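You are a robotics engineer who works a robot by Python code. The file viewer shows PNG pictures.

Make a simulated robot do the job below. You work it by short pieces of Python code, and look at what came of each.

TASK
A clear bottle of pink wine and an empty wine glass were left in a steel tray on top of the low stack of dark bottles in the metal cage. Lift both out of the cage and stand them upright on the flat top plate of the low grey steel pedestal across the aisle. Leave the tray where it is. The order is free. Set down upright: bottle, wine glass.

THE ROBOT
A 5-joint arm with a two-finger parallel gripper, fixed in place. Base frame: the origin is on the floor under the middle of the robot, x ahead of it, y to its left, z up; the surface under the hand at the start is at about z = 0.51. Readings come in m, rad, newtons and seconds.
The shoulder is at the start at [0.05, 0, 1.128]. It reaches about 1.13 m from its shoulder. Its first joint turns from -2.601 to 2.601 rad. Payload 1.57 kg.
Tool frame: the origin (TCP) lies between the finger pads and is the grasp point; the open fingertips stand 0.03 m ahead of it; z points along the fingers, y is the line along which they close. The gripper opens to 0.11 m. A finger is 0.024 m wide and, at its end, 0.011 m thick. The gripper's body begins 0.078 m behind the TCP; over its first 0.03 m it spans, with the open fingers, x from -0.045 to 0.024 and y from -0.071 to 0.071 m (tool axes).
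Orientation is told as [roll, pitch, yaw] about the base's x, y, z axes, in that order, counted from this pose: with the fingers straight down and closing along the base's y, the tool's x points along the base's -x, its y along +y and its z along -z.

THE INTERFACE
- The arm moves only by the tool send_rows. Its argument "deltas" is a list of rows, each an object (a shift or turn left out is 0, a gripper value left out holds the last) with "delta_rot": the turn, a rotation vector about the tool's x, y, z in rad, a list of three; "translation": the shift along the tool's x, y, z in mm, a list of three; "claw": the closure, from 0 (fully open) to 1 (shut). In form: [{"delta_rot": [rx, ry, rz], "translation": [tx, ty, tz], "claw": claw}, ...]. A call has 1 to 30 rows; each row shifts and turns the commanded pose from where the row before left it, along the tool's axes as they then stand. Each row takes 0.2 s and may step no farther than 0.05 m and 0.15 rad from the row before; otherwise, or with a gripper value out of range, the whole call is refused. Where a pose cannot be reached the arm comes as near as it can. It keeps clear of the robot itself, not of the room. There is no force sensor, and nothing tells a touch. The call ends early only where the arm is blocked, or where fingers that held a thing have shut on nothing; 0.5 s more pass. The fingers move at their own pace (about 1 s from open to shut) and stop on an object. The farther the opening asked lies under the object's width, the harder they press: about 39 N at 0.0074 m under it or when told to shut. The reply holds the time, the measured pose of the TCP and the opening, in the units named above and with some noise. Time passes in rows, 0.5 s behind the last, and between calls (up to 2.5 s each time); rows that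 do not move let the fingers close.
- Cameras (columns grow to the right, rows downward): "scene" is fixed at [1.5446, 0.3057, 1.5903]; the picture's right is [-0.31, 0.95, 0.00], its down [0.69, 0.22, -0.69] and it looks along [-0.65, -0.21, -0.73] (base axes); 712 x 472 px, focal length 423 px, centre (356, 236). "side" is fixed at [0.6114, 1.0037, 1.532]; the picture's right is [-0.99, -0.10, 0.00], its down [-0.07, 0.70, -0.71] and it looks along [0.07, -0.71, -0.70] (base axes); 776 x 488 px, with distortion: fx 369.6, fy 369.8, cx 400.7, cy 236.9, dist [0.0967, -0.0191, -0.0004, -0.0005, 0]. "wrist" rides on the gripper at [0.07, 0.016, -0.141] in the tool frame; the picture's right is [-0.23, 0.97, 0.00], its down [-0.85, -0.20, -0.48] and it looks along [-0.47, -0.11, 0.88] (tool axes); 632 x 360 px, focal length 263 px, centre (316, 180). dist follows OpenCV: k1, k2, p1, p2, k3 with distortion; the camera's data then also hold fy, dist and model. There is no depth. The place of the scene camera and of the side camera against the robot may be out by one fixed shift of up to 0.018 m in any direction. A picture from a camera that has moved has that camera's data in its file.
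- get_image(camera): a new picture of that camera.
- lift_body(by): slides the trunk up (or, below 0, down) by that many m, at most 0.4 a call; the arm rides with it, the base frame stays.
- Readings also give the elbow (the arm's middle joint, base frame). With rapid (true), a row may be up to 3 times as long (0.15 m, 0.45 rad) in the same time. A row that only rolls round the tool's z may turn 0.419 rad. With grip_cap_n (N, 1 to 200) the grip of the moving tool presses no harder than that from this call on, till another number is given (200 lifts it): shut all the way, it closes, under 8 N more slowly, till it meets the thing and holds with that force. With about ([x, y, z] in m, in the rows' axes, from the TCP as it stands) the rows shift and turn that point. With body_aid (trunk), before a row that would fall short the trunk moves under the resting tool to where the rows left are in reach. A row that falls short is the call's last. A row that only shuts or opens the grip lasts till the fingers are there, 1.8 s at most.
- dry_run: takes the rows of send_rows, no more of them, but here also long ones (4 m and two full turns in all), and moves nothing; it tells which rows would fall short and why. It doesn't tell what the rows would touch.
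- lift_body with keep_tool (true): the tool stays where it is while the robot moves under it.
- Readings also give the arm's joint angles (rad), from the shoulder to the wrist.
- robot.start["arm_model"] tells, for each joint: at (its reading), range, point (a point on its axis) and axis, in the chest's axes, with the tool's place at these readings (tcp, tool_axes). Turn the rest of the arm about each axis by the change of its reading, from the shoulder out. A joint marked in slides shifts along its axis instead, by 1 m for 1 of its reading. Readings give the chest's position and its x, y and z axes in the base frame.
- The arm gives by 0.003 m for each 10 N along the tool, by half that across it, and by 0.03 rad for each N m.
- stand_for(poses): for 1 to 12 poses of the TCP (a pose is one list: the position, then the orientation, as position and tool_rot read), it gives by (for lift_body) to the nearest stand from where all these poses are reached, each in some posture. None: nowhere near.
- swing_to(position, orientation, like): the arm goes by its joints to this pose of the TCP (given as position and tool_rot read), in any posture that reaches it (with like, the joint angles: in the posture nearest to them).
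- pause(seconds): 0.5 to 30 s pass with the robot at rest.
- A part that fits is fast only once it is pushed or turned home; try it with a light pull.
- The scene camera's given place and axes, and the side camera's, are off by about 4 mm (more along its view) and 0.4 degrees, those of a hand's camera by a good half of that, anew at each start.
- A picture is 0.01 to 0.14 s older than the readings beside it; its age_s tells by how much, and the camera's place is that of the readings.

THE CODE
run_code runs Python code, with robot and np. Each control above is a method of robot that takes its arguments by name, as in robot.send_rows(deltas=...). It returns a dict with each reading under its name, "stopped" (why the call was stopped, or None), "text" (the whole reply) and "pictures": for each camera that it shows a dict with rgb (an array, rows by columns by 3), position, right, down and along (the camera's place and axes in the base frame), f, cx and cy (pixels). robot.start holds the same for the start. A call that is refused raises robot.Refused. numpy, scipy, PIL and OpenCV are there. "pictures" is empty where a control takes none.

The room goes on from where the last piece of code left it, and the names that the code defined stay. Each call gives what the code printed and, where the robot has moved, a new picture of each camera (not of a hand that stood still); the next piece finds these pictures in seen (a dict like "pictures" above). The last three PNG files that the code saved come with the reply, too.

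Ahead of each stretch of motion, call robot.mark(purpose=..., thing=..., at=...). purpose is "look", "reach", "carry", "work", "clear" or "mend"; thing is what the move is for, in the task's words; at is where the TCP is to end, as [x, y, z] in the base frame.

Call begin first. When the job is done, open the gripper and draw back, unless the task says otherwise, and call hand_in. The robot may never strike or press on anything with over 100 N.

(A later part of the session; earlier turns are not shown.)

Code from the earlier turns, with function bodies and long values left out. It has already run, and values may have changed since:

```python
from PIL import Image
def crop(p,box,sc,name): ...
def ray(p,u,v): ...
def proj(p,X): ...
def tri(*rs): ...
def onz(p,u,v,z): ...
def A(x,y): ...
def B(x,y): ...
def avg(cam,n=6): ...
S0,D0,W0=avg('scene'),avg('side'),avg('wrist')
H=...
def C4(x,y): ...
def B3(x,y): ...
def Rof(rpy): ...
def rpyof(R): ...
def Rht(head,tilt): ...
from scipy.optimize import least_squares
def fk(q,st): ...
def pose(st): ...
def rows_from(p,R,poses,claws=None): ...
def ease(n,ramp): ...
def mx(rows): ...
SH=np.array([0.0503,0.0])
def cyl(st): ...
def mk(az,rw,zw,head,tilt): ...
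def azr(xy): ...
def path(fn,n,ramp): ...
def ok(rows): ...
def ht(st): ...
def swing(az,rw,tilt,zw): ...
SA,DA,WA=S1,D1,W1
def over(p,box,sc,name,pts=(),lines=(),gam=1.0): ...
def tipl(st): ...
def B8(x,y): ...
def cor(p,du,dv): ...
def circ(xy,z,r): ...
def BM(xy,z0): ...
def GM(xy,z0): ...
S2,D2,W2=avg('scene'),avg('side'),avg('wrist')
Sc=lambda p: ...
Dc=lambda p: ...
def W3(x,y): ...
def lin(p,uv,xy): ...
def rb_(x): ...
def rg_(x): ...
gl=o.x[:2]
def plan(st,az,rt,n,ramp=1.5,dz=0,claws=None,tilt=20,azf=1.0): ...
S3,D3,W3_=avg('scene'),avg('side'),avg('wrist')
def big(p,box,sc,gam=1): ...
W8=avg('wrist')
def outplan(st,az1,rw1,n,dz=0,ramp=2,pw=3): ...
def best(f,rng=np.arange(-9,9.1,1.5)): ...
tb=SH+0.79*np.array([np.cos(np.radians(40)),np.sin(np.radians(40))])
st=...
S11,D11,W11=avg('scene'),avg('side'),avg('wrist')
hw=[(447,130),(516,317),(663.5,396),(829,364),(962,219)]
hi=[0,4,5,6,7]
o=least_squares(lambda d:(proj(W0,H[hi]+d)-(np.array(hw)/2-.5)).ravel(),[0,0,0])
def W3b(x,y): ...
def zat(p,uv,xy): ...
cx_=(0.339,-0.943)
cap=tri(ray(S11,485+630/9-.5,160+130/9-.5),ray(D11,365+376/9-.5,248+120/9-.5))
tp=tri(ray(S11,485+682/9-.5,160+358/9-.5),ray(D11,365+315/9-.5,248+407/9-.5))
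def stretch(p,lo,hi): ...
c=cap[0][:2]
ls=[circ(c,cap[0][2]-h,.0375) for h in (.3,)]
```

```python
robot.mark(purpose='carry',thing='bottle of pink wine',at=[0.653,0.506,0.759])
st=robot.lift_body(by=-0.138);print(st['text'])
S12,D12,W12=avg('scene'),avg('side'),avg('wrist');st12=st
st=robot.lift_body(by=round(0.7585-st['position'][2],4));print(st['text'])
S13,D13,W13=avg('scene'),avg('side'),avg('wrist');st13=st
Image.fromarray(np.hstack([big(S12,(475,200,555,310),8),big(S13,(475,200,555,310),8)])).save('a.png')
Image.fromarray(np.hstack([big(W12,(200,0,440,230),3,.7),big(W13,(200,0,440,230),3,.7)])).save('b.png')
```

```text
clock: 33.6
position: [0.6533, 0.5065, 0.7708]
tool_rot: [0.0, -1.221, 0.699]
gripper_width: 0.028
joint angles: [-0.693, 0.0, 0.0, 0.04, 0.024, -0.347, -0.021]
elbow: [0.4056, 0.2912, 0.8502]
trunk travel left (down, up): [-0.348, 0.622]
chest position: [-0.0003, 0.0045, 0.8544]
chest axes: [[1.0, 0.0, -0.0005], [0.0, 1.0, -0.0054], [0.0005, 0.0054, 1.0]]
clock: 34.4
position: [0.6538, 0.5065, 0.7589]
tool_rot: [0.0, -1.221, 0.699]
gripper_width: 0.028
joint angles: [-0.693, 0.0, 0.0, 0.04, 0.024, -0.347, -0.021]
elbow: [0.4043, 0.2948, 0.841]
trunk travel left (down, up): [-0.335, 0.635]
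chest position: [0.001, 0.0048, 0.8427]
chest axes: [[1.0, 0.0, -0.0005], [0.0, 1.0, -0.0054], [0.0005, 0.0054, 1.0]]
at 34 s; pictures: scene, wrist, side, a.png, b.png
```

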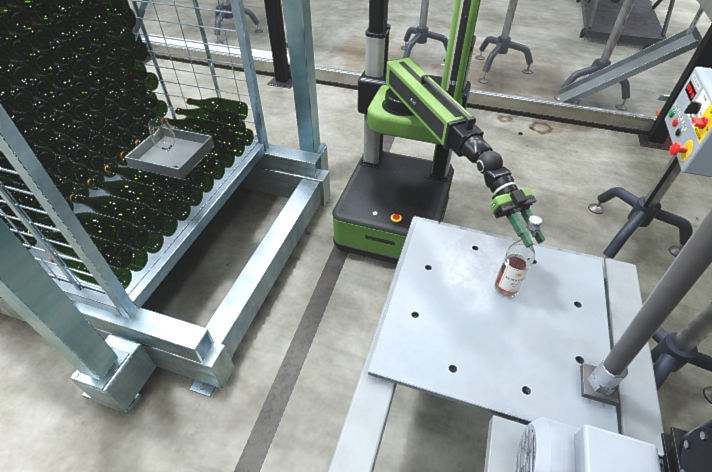

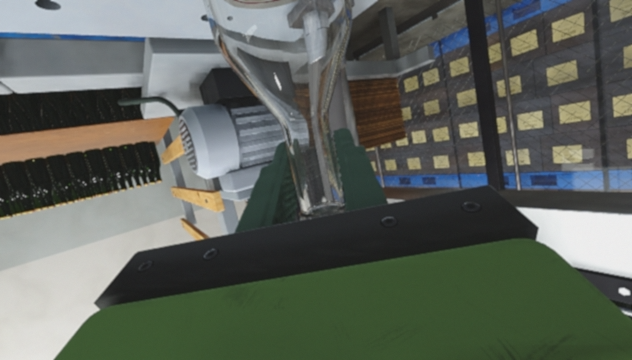

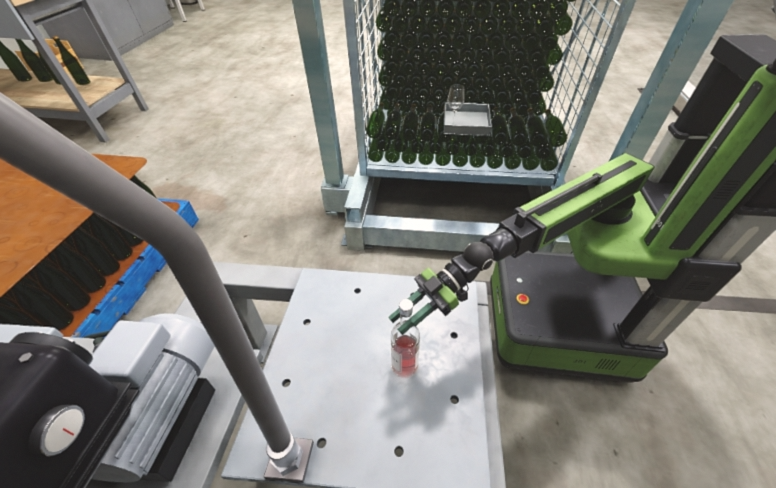

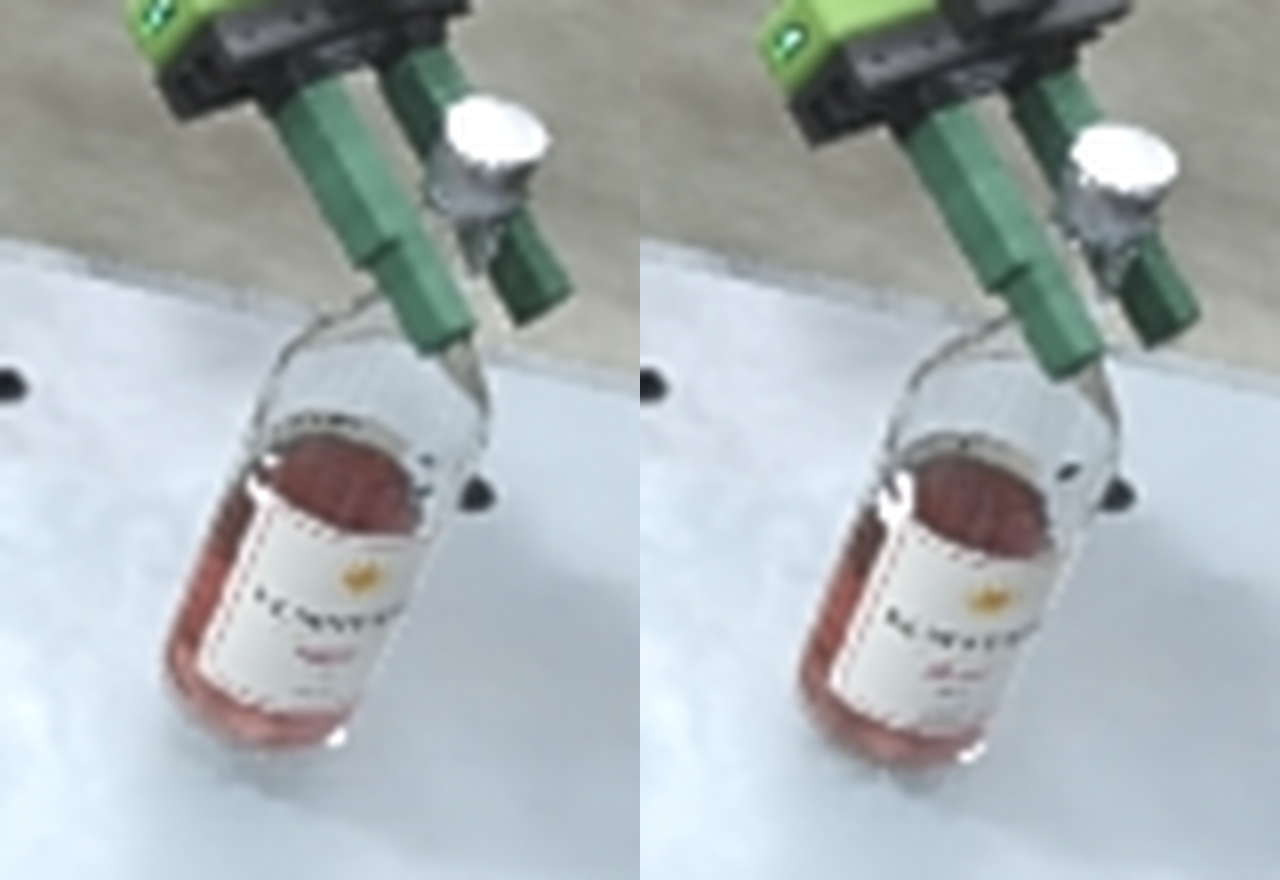

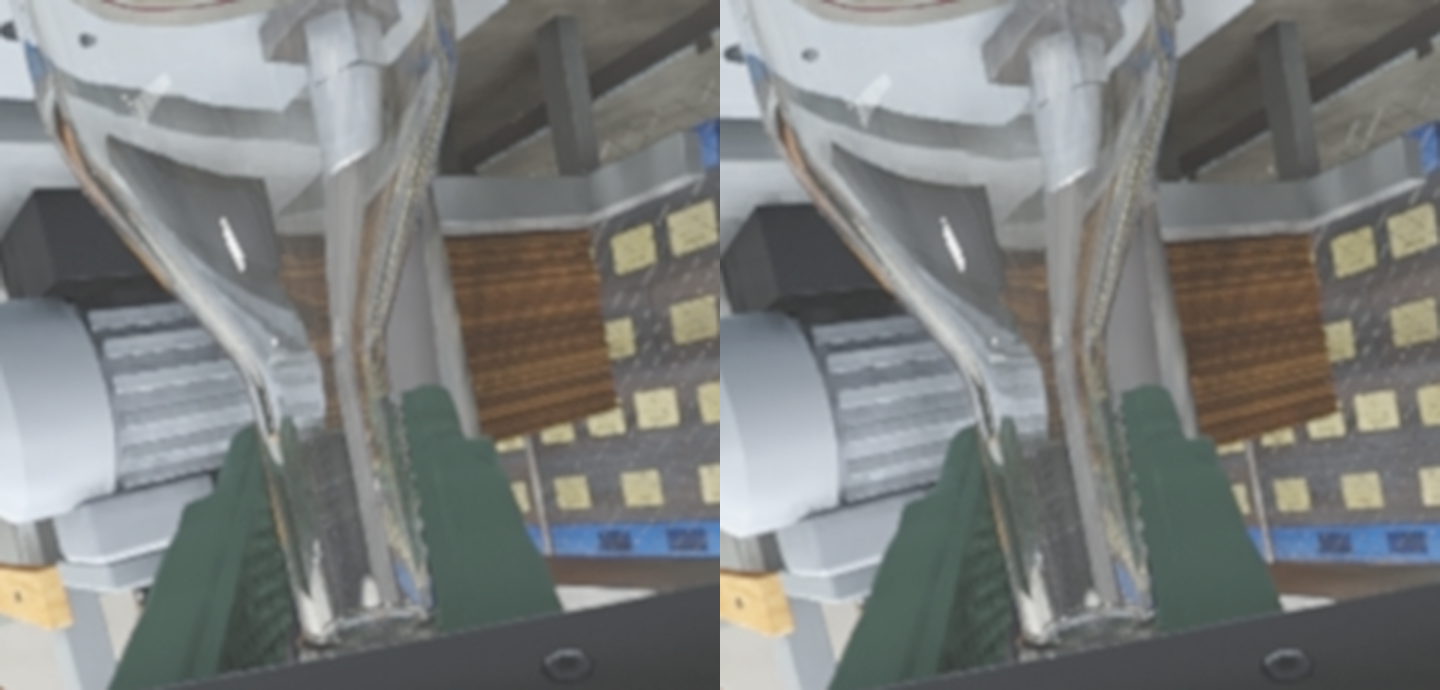

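```python
st=robot.lift_body(by=-0.005);print(st['text'])
S14,D14,W14=avg('scene'),avg('side'),avg('wrist');st14=st
Image.fromarray(np.hstack([big(S13,(475,200,555,310),8),big(S14,(475,200,555,310),8)])).save('a.png')
```

```text
clock: 35.1
position: [0.6525, 0.5057, 0.758]
tool_rot: [0.005, -1.229, 0.693]
gripper_width: 0.028
joint angles: [-0.691, 0.0, 0.0, 0.04, 0.024, -0.34, -0.021]
elbow: [0.4056, 0.2929, 0.8396]
trunk travel left (down, up): [-0.33, 0.64]
chest position: [-0.0001, 0.0033, 0.839]
chest axes: [[1.0, 0.0, 0.0014], [0.0, 1.0, -0.004], [-0.0014, 0.004, 1.0]]
at 35 s; pictures: scene, wrist, side, a.png
```

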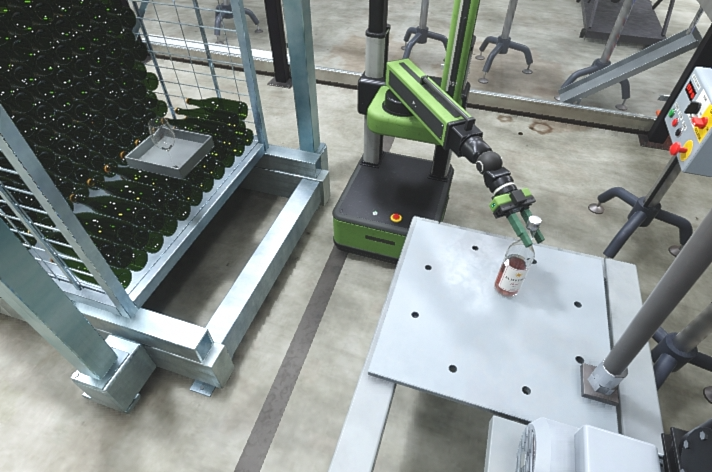

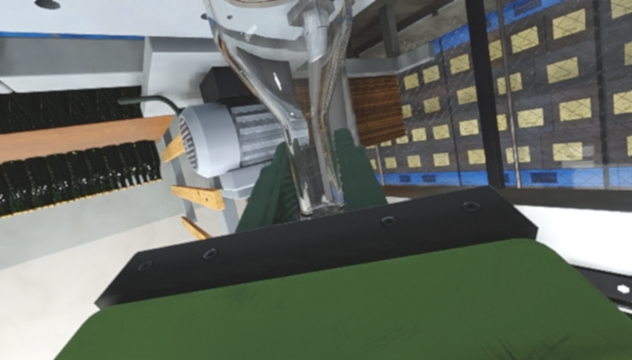

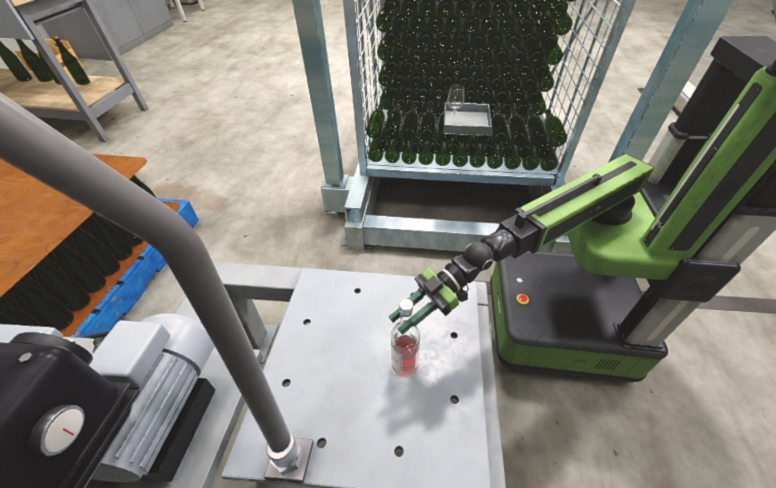

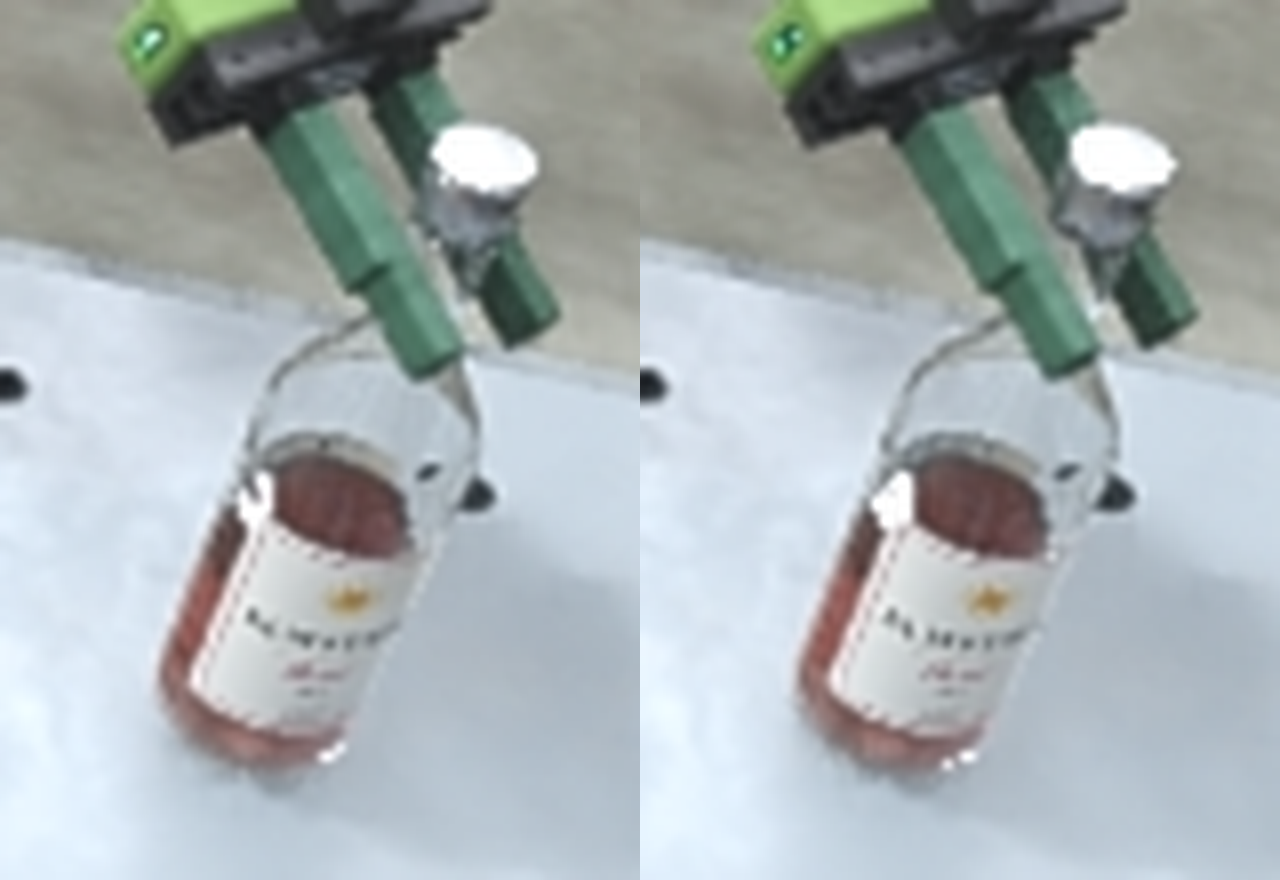

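```python
robot.mark(purpose='clear',thing='bottle of pink wine',at=[0.653,0.506,0.855])
st=robot.send_rows(deltas=[{'claw':0.0}]);print(st['text'])
assert st['gripper_width']>0.1
st=robot.lift_body(by=0.10);print(st['text'])
S15,D15=avg('scene'),avg('side')
Image.fromarray(np.hstack([big(S15,(470,160,580,310),6),big(D15,(355,235,465,385),6)])).save('a.png')
print('stem',tri(ray(W2,*W3(826,300)),ray(W3_,*W3b(1165,200))))
for c in [(1225,225),(1320,275),(1390,320),(1420,360),(1440,400),(1453,450),(1455,500),(1451,560),(1445,620),(1437,680),(1085,315),(1025,400)]:
    o,d=ray(W3_,*W3b(*c));print(c,zat(W3_,W3b(*c),gl),round(lin(W3_,W3b(*c),gl),4))
for c in [(790,360),(760,405),(747,450),(752,500),(770,555),(790,605)]:
    print(c,zat(W2,W3(*c),gl),round(lin(W2,W3(*c),gl),4))
```

```text
clock: 36.7
position: [0.6529, 0.506, 0.7527]
tool_rot: [0.004, -1.22, 0.694]
gripper_width: 0.1101
joint angles: [-0.693, 0.0, 0.0, 0.04, 0.021, -0.347, -0.016]
elbow: [0.4051, 0.2945, 0.832]
joints allow a turn about the tool's z of: [2.967, -2.967]
trunk travel left (down, up): [-0.33, 0.64]
chest position: [-0.0005, 0.0054, 0.8354]
chest axes: [[1.0, 0.0, 0.0001], [0.0, 1.0, -0.0049], [-0.0001, 0.0049, 1.0]]
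clock: 38.3
position: [0.6533, 0.5056, 0.8517]
tool_rot: [0.004, -1.222, 0.694]
gripper_width: 0.1101
joint angles: [-0.691, 0.0, 0.0, 0.04, 0.024, -0.347, -0.021]
elbow: [0.4075, 0.2937, 0.9351]
trunk travel left (down, up): [-0.43, 0.54]
chest position: [0.0003, 0.0046, 0.9358]
chest axes: [[1.0, 0.0, 0.0001], [0.0, 1.0, -0.005], [-0.0001, 0.005, 1.0]]
stem (array([ 0.519 , -0.7715,  0.6591]), [0.0016, 0.0016])
(1225, 225) 0.6687 -0.0095
(1320, 275) 0.6832 -0.0236
(1390, 320) 0.6945 -0.0331
(1420, 360) 0.703 -0.0367
(1440, 400) 0.711 -0.039
(1453, 450) 0.7208 -0.0402
(1455, 500) 0.7305 -0.0399
(1451, 560) 0.7424 -0.0387
(1445, 620) 0.7548 -0.0372
(1437, 680) 0.7677 -0.0354
(1085, 315) 0.6803 0.018
(1025, 400) 0.6968 0.0328
(790, 360) 0.6755 0.0174
(760, 405) 0.6895 0.031
(747, 450) 0.7052 0.0387
(752, 500) 0.7247 0.0403
(770, 555) 0.7474 0.0374
(790, 605) 0.7687 0.0334
at 38 s; pictures: scene, wrist, side, a.png
```

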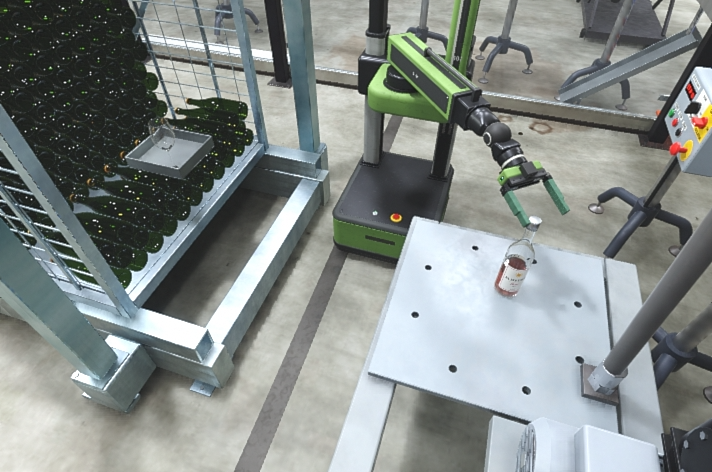

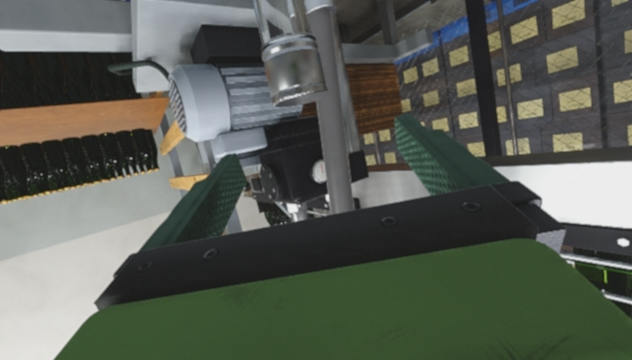

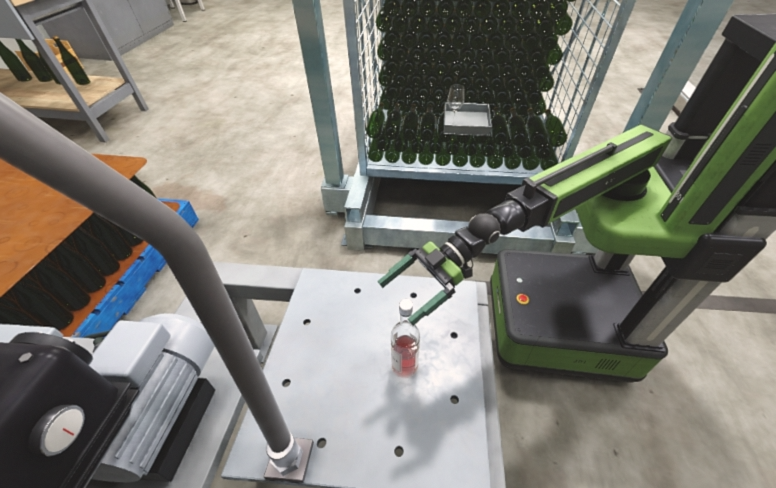

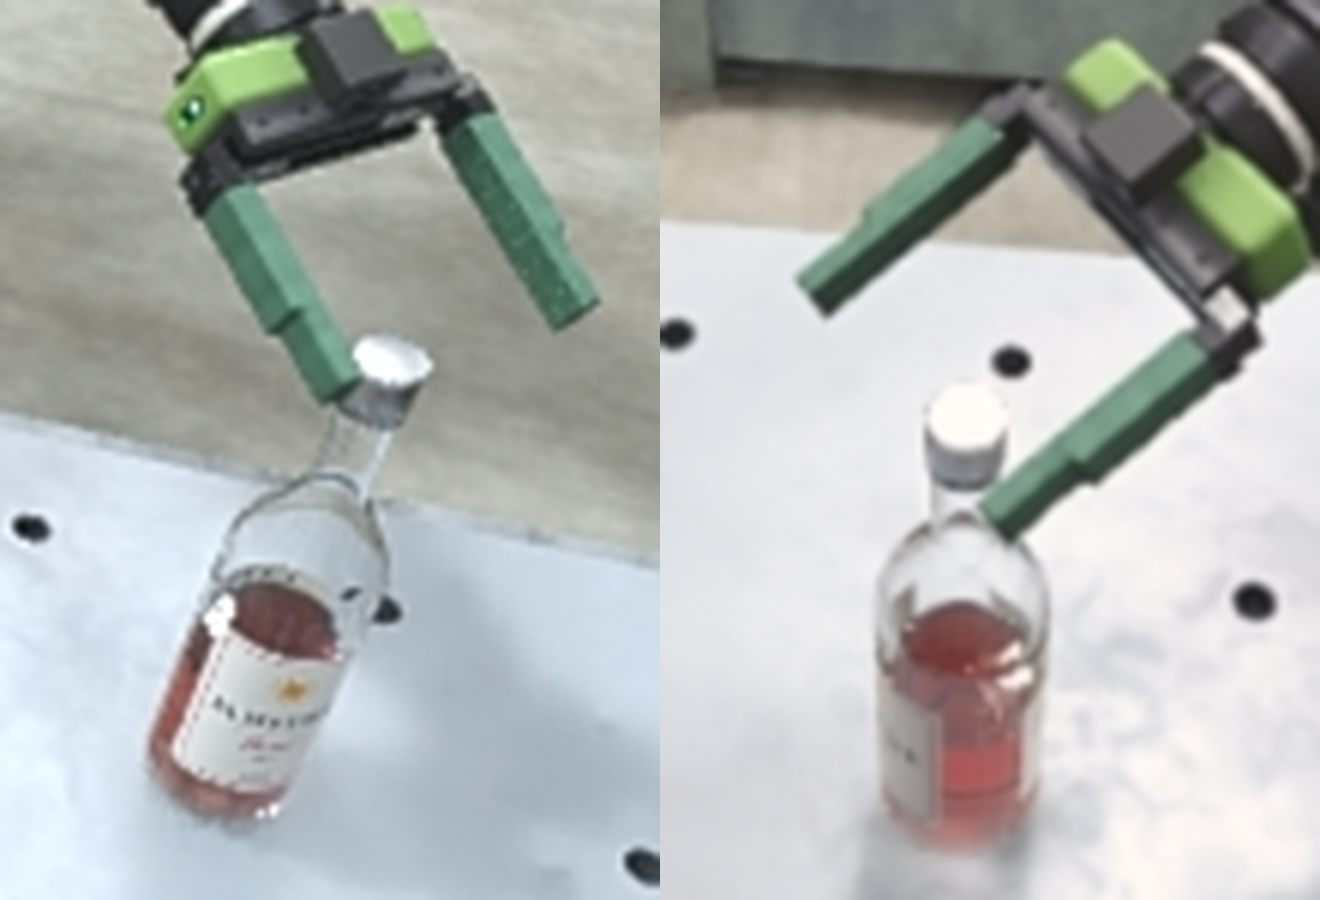

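```python
gl=np.array([0.521,-0.773]);azg,rg=azr(gl);print(azg,rg)
rows=best(lambda dz:plan(st,azg,0.79,30,ramp=1.7,dz=dz));print(mx(rows))
assert mx(rows)[0]<49.9
robot.mark(purpose='reach',thing='wine glass',at=[*map(float,gl),0.717])
st=robot.send_rows(deltas=rows);print(st['text'])
if st['stopped'] is None and 'out of reach' not in st['text']:
    st=robot.lift_body(by=round(0.717-st['position'][2],4));print(st['text'])
    st16=st;S16,D16,W16=avg('scene'),avg('side'),avg('wrist')
    GP=[(.579,.034),(.66,.004),(.6945,.033),(.72,.040),(.755,.037)]
    over(W16,(130,0,530,260),3,'c.png',lines=[circ(gl,z,r) for z,r in GP],gam=.8)
    over(Sc(S16),(110,80,290,220),6,'a.png',lines=tipl(st))
```

```text
-58.66166723635415 0.9050345242033588
dz ok [-4.5, -3.0, -1.5, 0.0]
(np.float64(48.169385601801096), np.float64(0.06100151814202409))
clock: 45.0
position: [0.465, -0.6751, 0.8563]
tool_rot: [-0.006, -1.227, -1.012]
gripper_width: 0.1101
joint angles: [1.025, 0.0, 0.0, 0.052, 0.019, -0.351, -0.019]
elbow: [0.2941, -0.4027, 0.9336]
joints allow a turn about the tool's z of: [2.967, -2.967]
trunk travel left (down, up): [-0.43, 0.54]
chest position: [0.0003, 0.0046, 0.9358]
chest axes: [[1.0, 0.0, 0.0001], [0.0, 1.0, -0.0049], [-0.0001, 0.0049, 1.0]]
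clock: 47.1
position: [0.4648, -0.6758, 0.7183]
tool_rot: [-0.008, -1.227, -1.012]
gripper_width: 0.1101
joint angles: [1.025, 0.0, 0.0, 0.052, 0.016, -0.351, -0.017]
elbow: [0.2997, -0.4033, 0.7956]
trunk travel left (down, up): [-0.291, 0.679]
chest position: [0.0004, 0.0043, 0.7965]
chest axes: [[1.0, 0.0, 0.0002], [0.0, 1.0, -0.0049], [-0.0002, 0.0049, 1.0]]
at 47 s; pictures: scene, wrist, side, c.png, a.png
```

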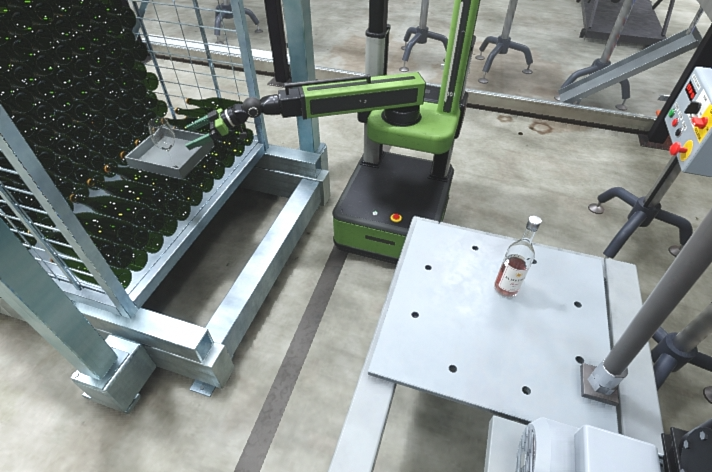

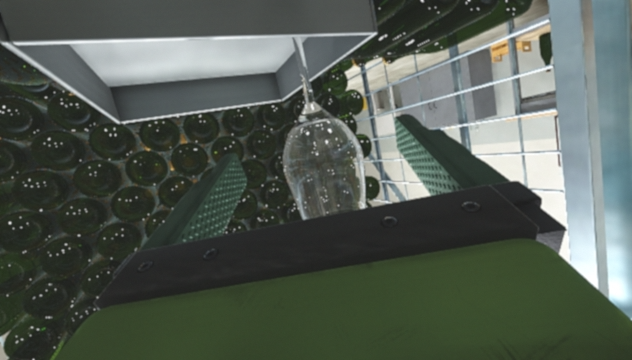

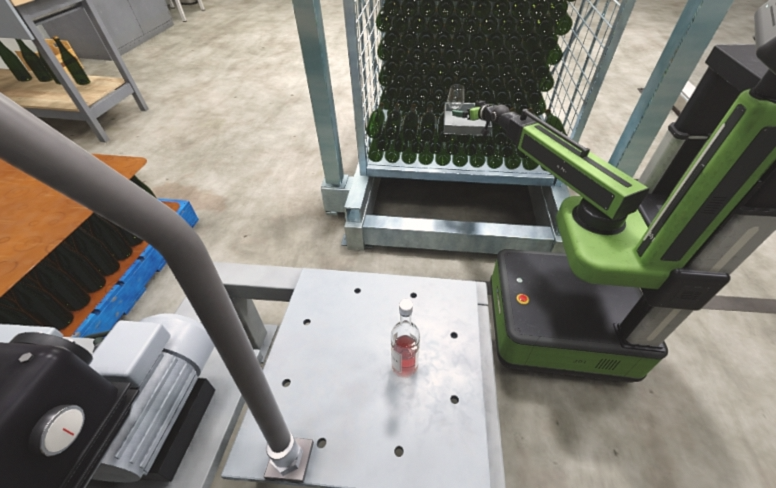

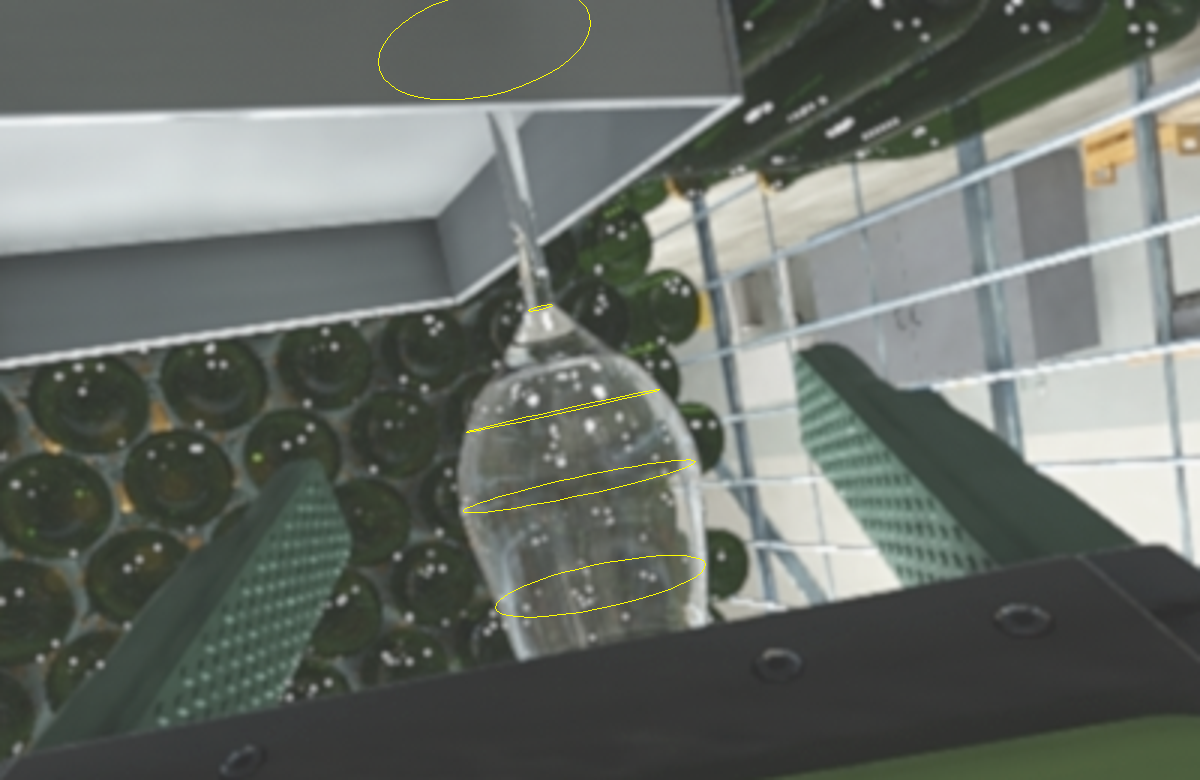

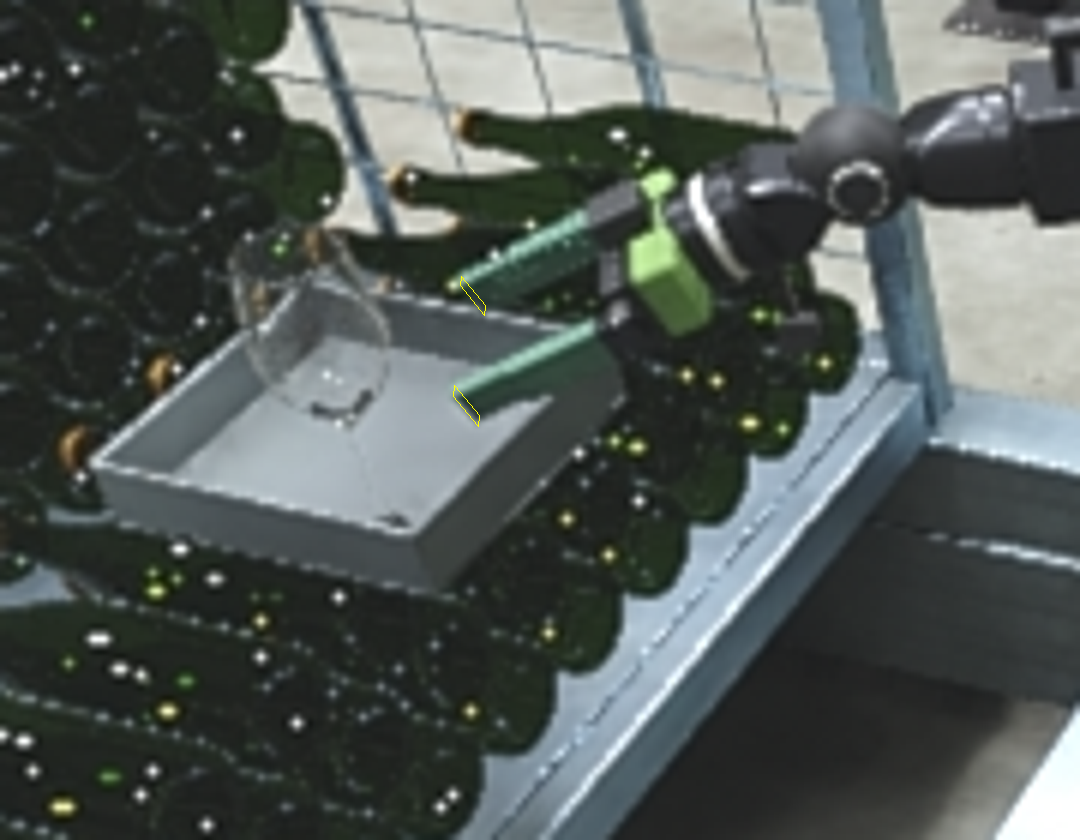

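```python
rows=plan(st,azg,rg,9,claws=[0.05]*9)
assert ok(rows)
robot.mark(purpose='reach',thing='wine glass',at=[*map(float,gl),0.717])
st=robot.send_rows(deltas=rows);print(st['text'])
st17=st;S17,D17,W17=avg('scene'),avg('side'),avg('wrist')
over(W17,(130,0,530,260),3,'c.png',lines=tipl(st)+[circ(st['position'],z,r) for z,r in GP[1:]],gam=.8)
```

```text
clock: 49.4
position: [0.5218, -0.7732, 0.7174]
tool_rot: [0.019, -1.221, -1.034]
gripper_width: 0.1052
joint angles: [1.026, 0.0, 0.0, 0.166, 0.033, -0.356, -0.024]
elbow: [0.3559, -0.4999, 0.7973]
joints allow a turn about the tool's z of: [2.967, -2.967]
trunk travel left (down, up): [-0.291, 0.679]
chest position: [0.0004, 0.0043, 0.7965]
chest axes: [[1.0, 0.0, 0.0001], [0.0, 1.0, -0.0049], [-0.0002, 0.0049, 1.0]]
at 49 s; pictures: scene, wrist, side, c.png
```

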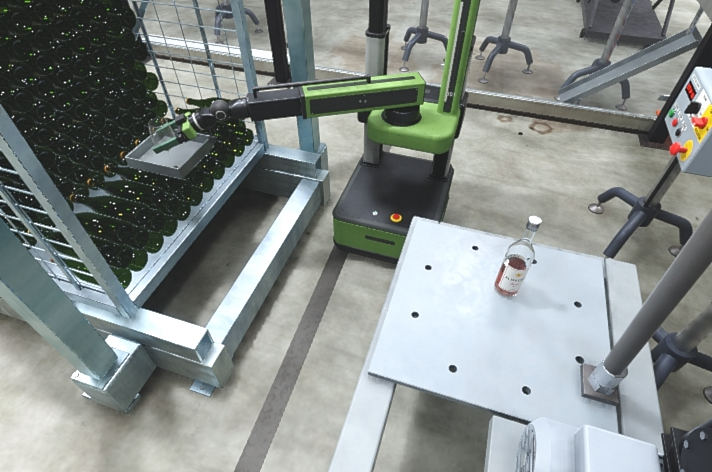

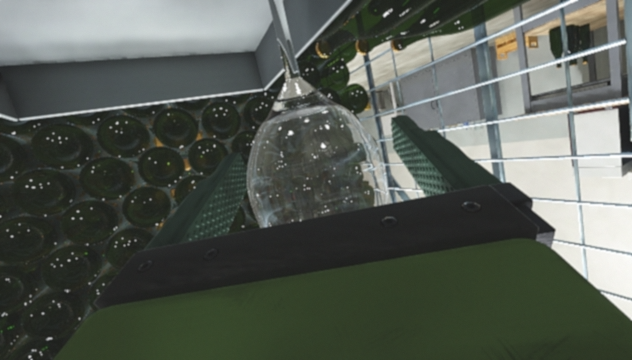

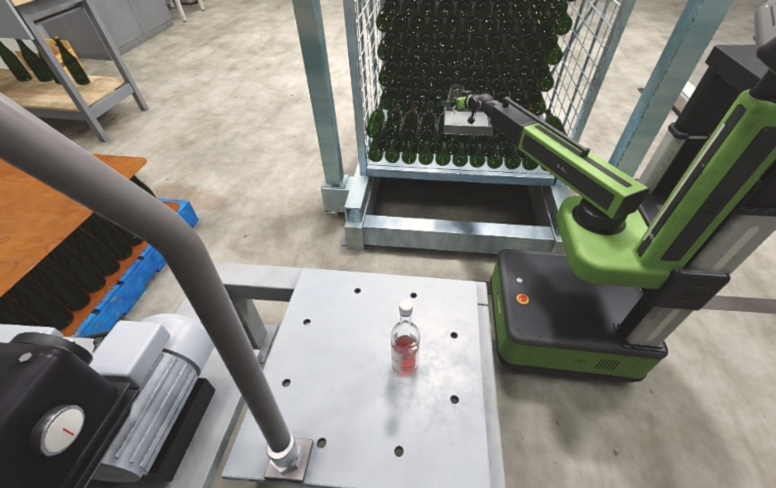

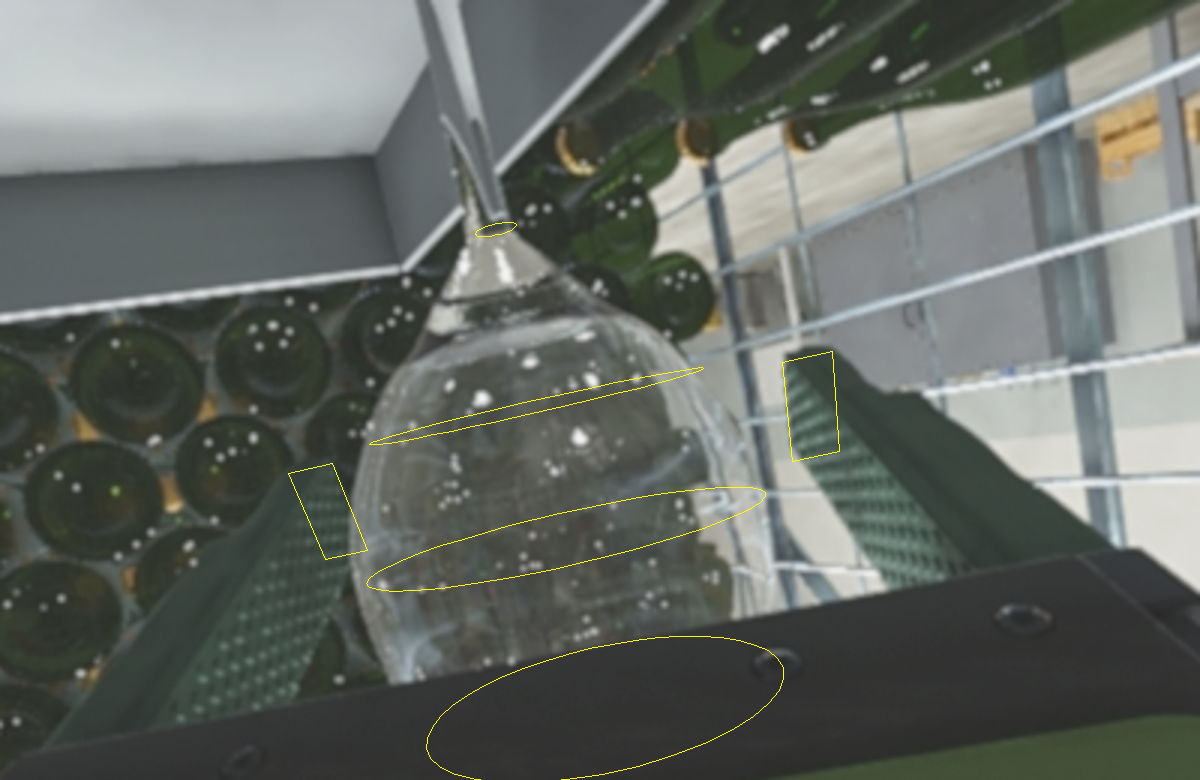

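```python
st=robot.send_rows(deltas=[{'claw':1.0},{},{}],grip_cap_n=13);print(st['text']);st18=st
W18=avg('wrist');S18=avg('scene')
assert 0.072<st['gripper_width']<0.085
robot.mark(purpose='carry',thing='wine glass',at=[*map(float,gl),0.802])
st=robot.lift_body(by=0.015);print(st['text'])
S19,W19=avg('scene'),avg('wrist')
Image.fromarray(np.hstack([big(W18,(200,0,440,230),3,.7),big(W19,(200,0,440,230),3,.7)])).save('b.png')
```

```text
clock: 52.2
position: [0.5221, -0.7734, 0.7171]
tool_rot: [0.003, -1.217, -1.026]
gripper_width: 0.0794
joint angles: [1.025, 0.0, 0.0, 0.166, 0.009, -0.358, -0.005]
elbow: [0.3517, -0.5001, 0.7957]
joints allow a turn about the tool's z of: [2.967, -2.967]
trunk travel left (down, up): [-0.291, 0.679]
chest position: [0.0004, 0.0043, 0.7965]
chest axes: [[1.0, 0.0, 0.0002], [0.0, 1.0, -0.0049], [-0.0002, 0.0049, 1.0]]
clock: 53.0
position: [0.5222, -0.7714, 0.7321]
tool_rot: [0.001, -1.217, -1.025]
gripper_width: 0.0794
joint angles: [1.025, 0.0, 0.0, 0.166, 0.007, -0.358, -0.005]
elbow: [0.3548, -0.4975, 0.8103]
trunk travel left (down, up): [-0.306, 0.664]
chest position: [-0.0008, 0.0052, 0.8106]
chest axes: [[1.0, 0.0, 0.0001], [0.0, 1.0, -0.0048], [-0.0001, 0.0048, 1.0]]
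at 53 s; pictures: scene, wrist, side, b.png
```

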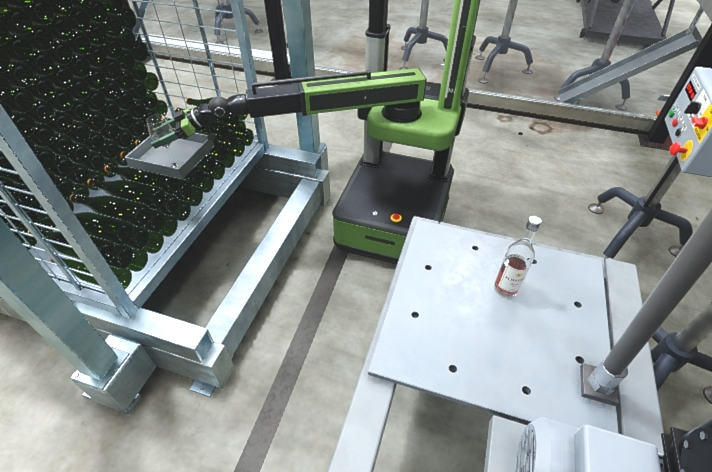

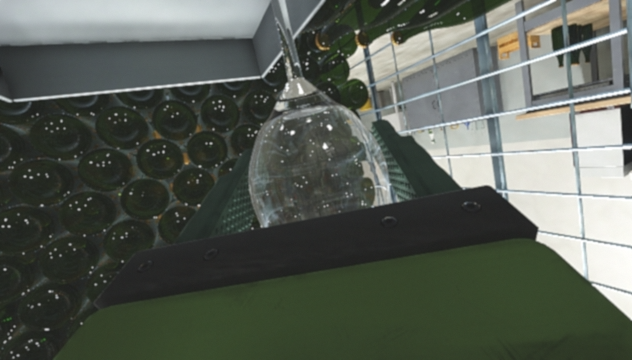

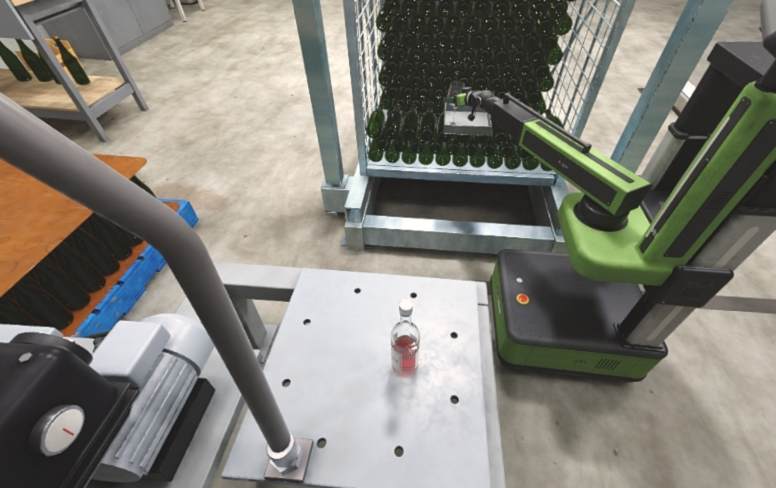

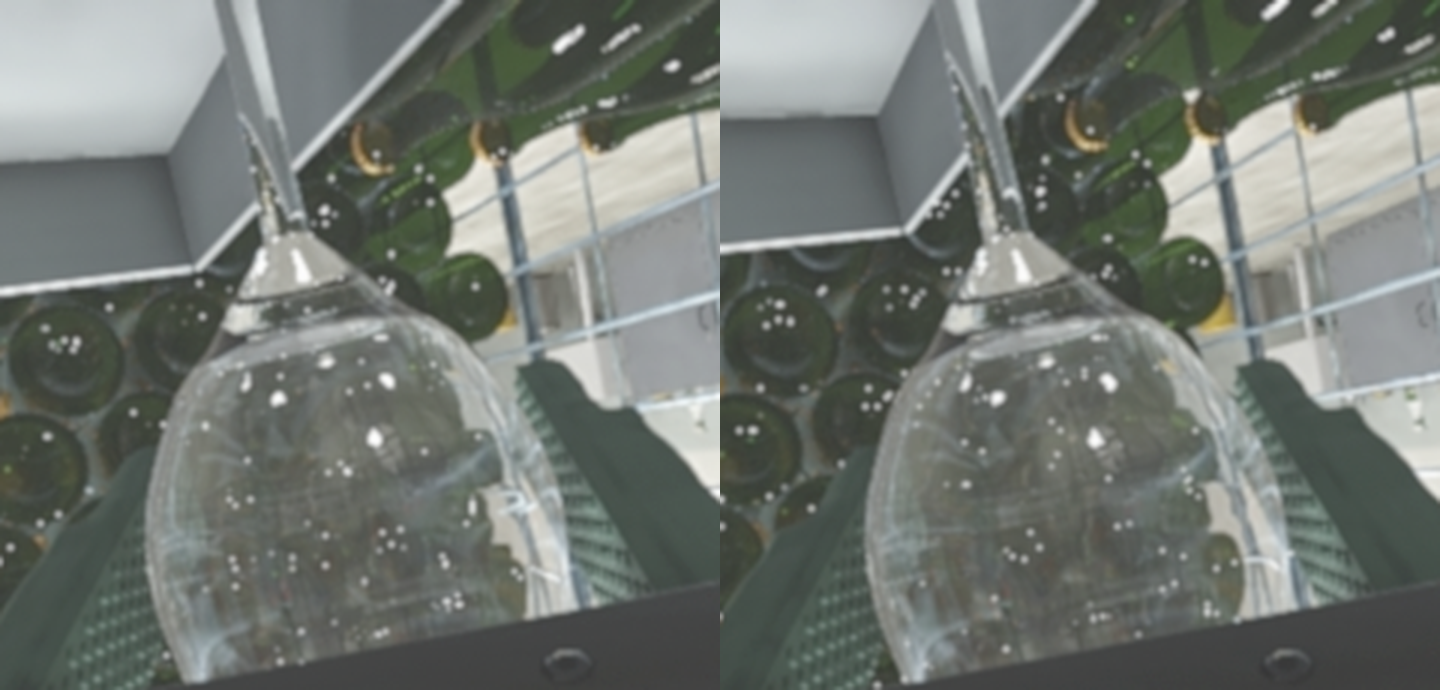

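```python
tg=SH+0.87*np.array([np.cos(np.radians(24.5)),np.sin(np.radians(24.5))]);print(tg)
robot.mark(purpose='carry',thing='wine glass',at=[*map(float,tg),0.647])
st=robot.lift_body(by=0.07);print(st['text'])
assert st['gripper_width']>0.078 and st['stopped'] is None
rows=best(lambda dz:plan(st,24.5,0.87,30,ramp=3,dz=dz));print(mx(rows))
st=robot.send_rows(deltas=rows);print(st['text'])
st20=st;S20,D20,W20=avg('scene'),avg('side'),avg('wrist')
Image.fromarray(np.hstack([big(W18,(200,0,440,230),3,.7),big(W20,(200,0,440,230),3,.7)])).save('b.png')
```

```text
[0.84196631 0.36078312]
clock: 54.4
position: [0.5231, -0.772, 0.8021]
tool_rot: [0.001, -1.215, -1.025]
gripper_width: 0.0794
joint angles: [1.025, 0.0, 0.0, 0.166, 0.007, -0.358, -0.003]
elbow: [0.3562, -0.5004, 0.8807]
trunk travel left (down, up): [-0.376, 0.594]
chest position: [0.0007, 0.0041, 0.8804]
chest axes: [[1.0, 0.0, 0.0001], [0.0, 1.0, -0.0047], [-0.0001, 0.0047, 1.0]]
dz ok [-6.0, -4.5, -3.0, -1.5]
(np.float64(48.45106017704383), np.float64(0.05376607019283482))
clock: 61.1
position: [0.8396, 0.3598, 0.7989]
tool_rot: [-0.006, -1.222, 0.438]
gripper_width: 0.0794
joint angles: [-0.421, 0.0, 0.0, 0.122, 0.033, -0.346, -0.033]
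elbow: [0.5464, 0.2207, 0.8804]
joints allow a turn about the tool's z of: [2.967, -2.967]
trunk travel left (down, up): [-0.376, 0.594]
chest position: [0.0008, 0.0043, 0.8804]
chest axes: [[1.0, 0.0, 0.0], [0.0, 1.0, -0.005], [0.0, 0.005, 1.0]]
at 61 s; pictures: scene, wrist, side, b.png
```

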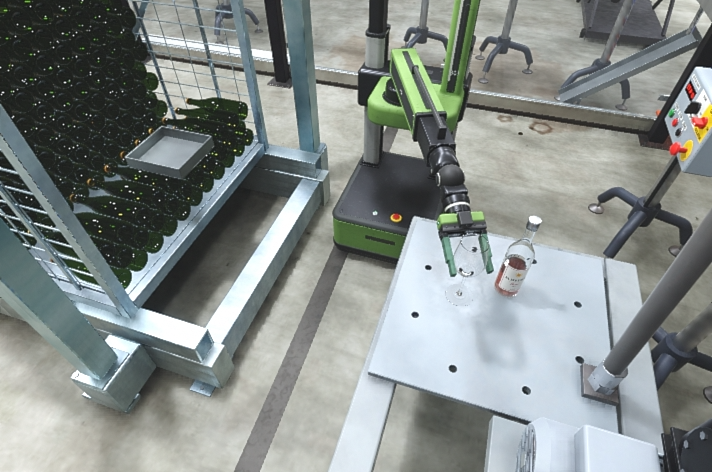

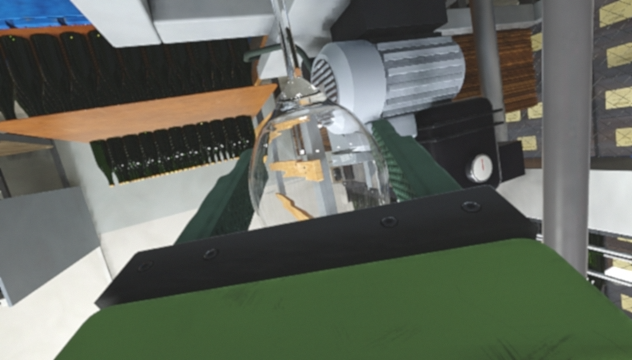

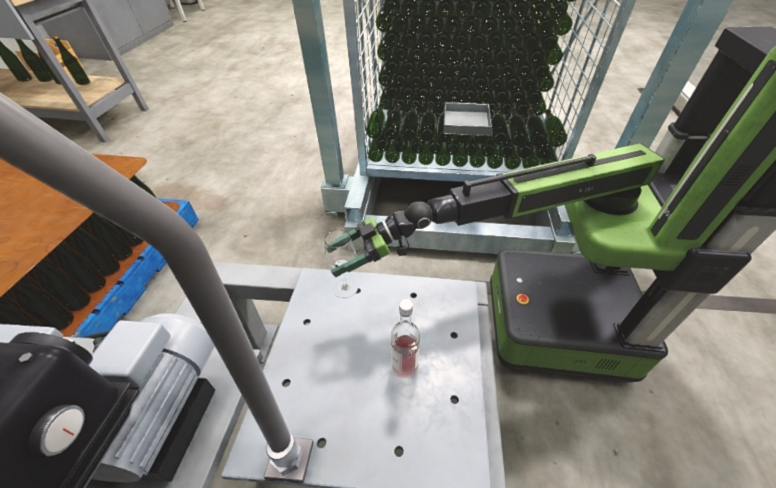

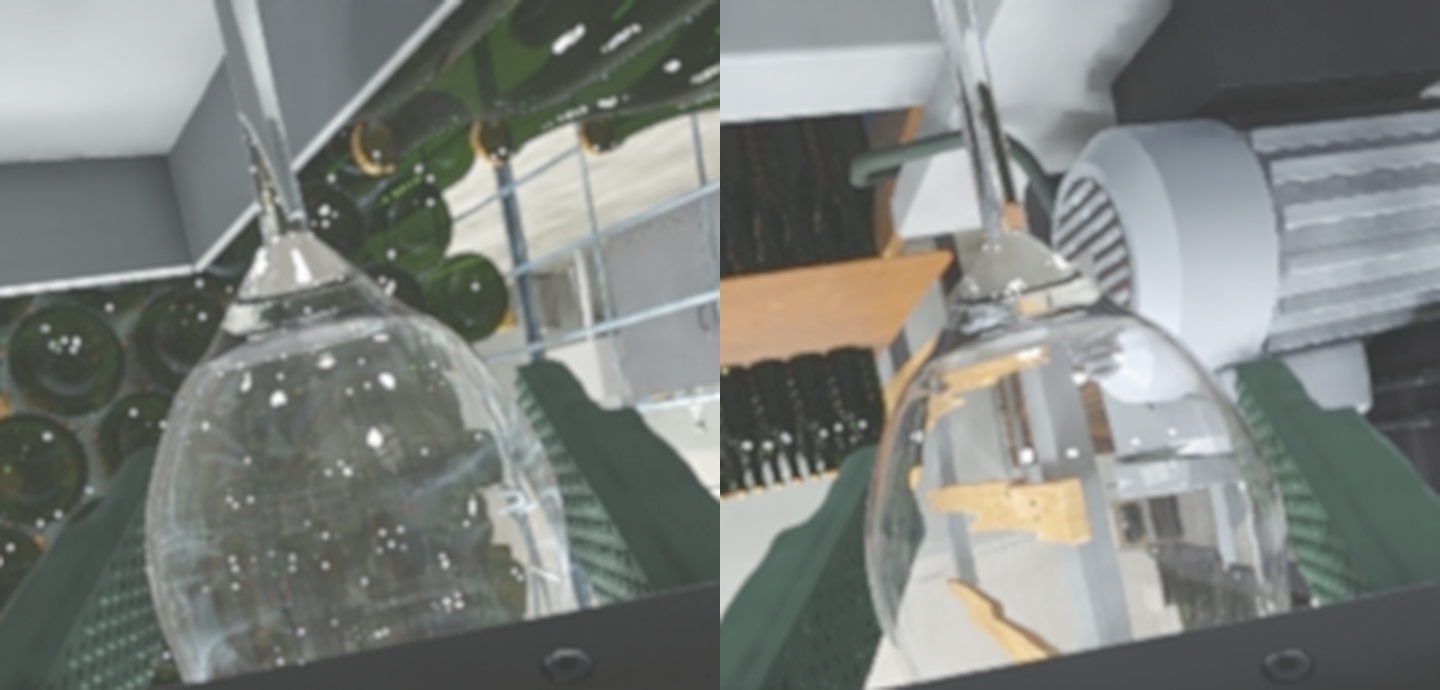

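```python
robot.mark(purpose='carry',thing='wine glass',at=[0.84,0.36,0.647])
st=robot.lift_body(by=round(0.656-st['position'][2],4));print(st['text'])
st=robot.lift_body(by=round(0.6462-st['position'][2],4));print(st['text'])
st21=st;S21,D21,W21=avg('scene'),avg('side'),avg('wrist')
Image.fromarray(np.hstack([big(W20,(200,0,440,230),3,.7),big(W21,(200,0,440,230),3,.7)])).save('b.png')
Image.fromarray(np.hstack([big(S21,(410,245,510,355),7),big(D21,(305,250,405,360),7)])).save('a.png')
```

```text
clock: 63.2
position: [0.8403, 0.3593, 0.6556]
tool_rot: [-0.006, -1.22, 0.438]
gripper_width: 0.0794
joint angles: [-0.421, 0.0, 0.0, 0.124, 0.031, -0.347, -0.031]
elbow: [0.5482, 0.2224, 0.737]
trunk travel left (down, up): [-0.233, 0.737]
chest position: [-0.0004, 0.0035, 0.7389]
chest axes: [[1.0, 0.0, 0.0], [0.0, 1.0, -0.005], [0.0, 0.005, 1.0]]
clock: 63.9
position: [0.8407, 0.3575, 0.6475]
tool_rot: [-0.006, -1.222, 0.434]
gripper_width: 0.0794
joint angles: [-0.421, 0.0, 0.0, 0.124, 0.033, -0.347, -0.031]
elbow: [0.5487, 0.2234, 0.728]
trunk travel left (down, up): [-0.224, 0.746]
chest position: [-0.0, 0.0036, 0.7308]
chest axes: [[1.0, 0.0, 0.0003], [0.0, 1.0, -0.0048], [-0.0003, 0.0048, 1.0]]
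at 64 s; pictures: scene, wrist, side, b.png, a.png
```

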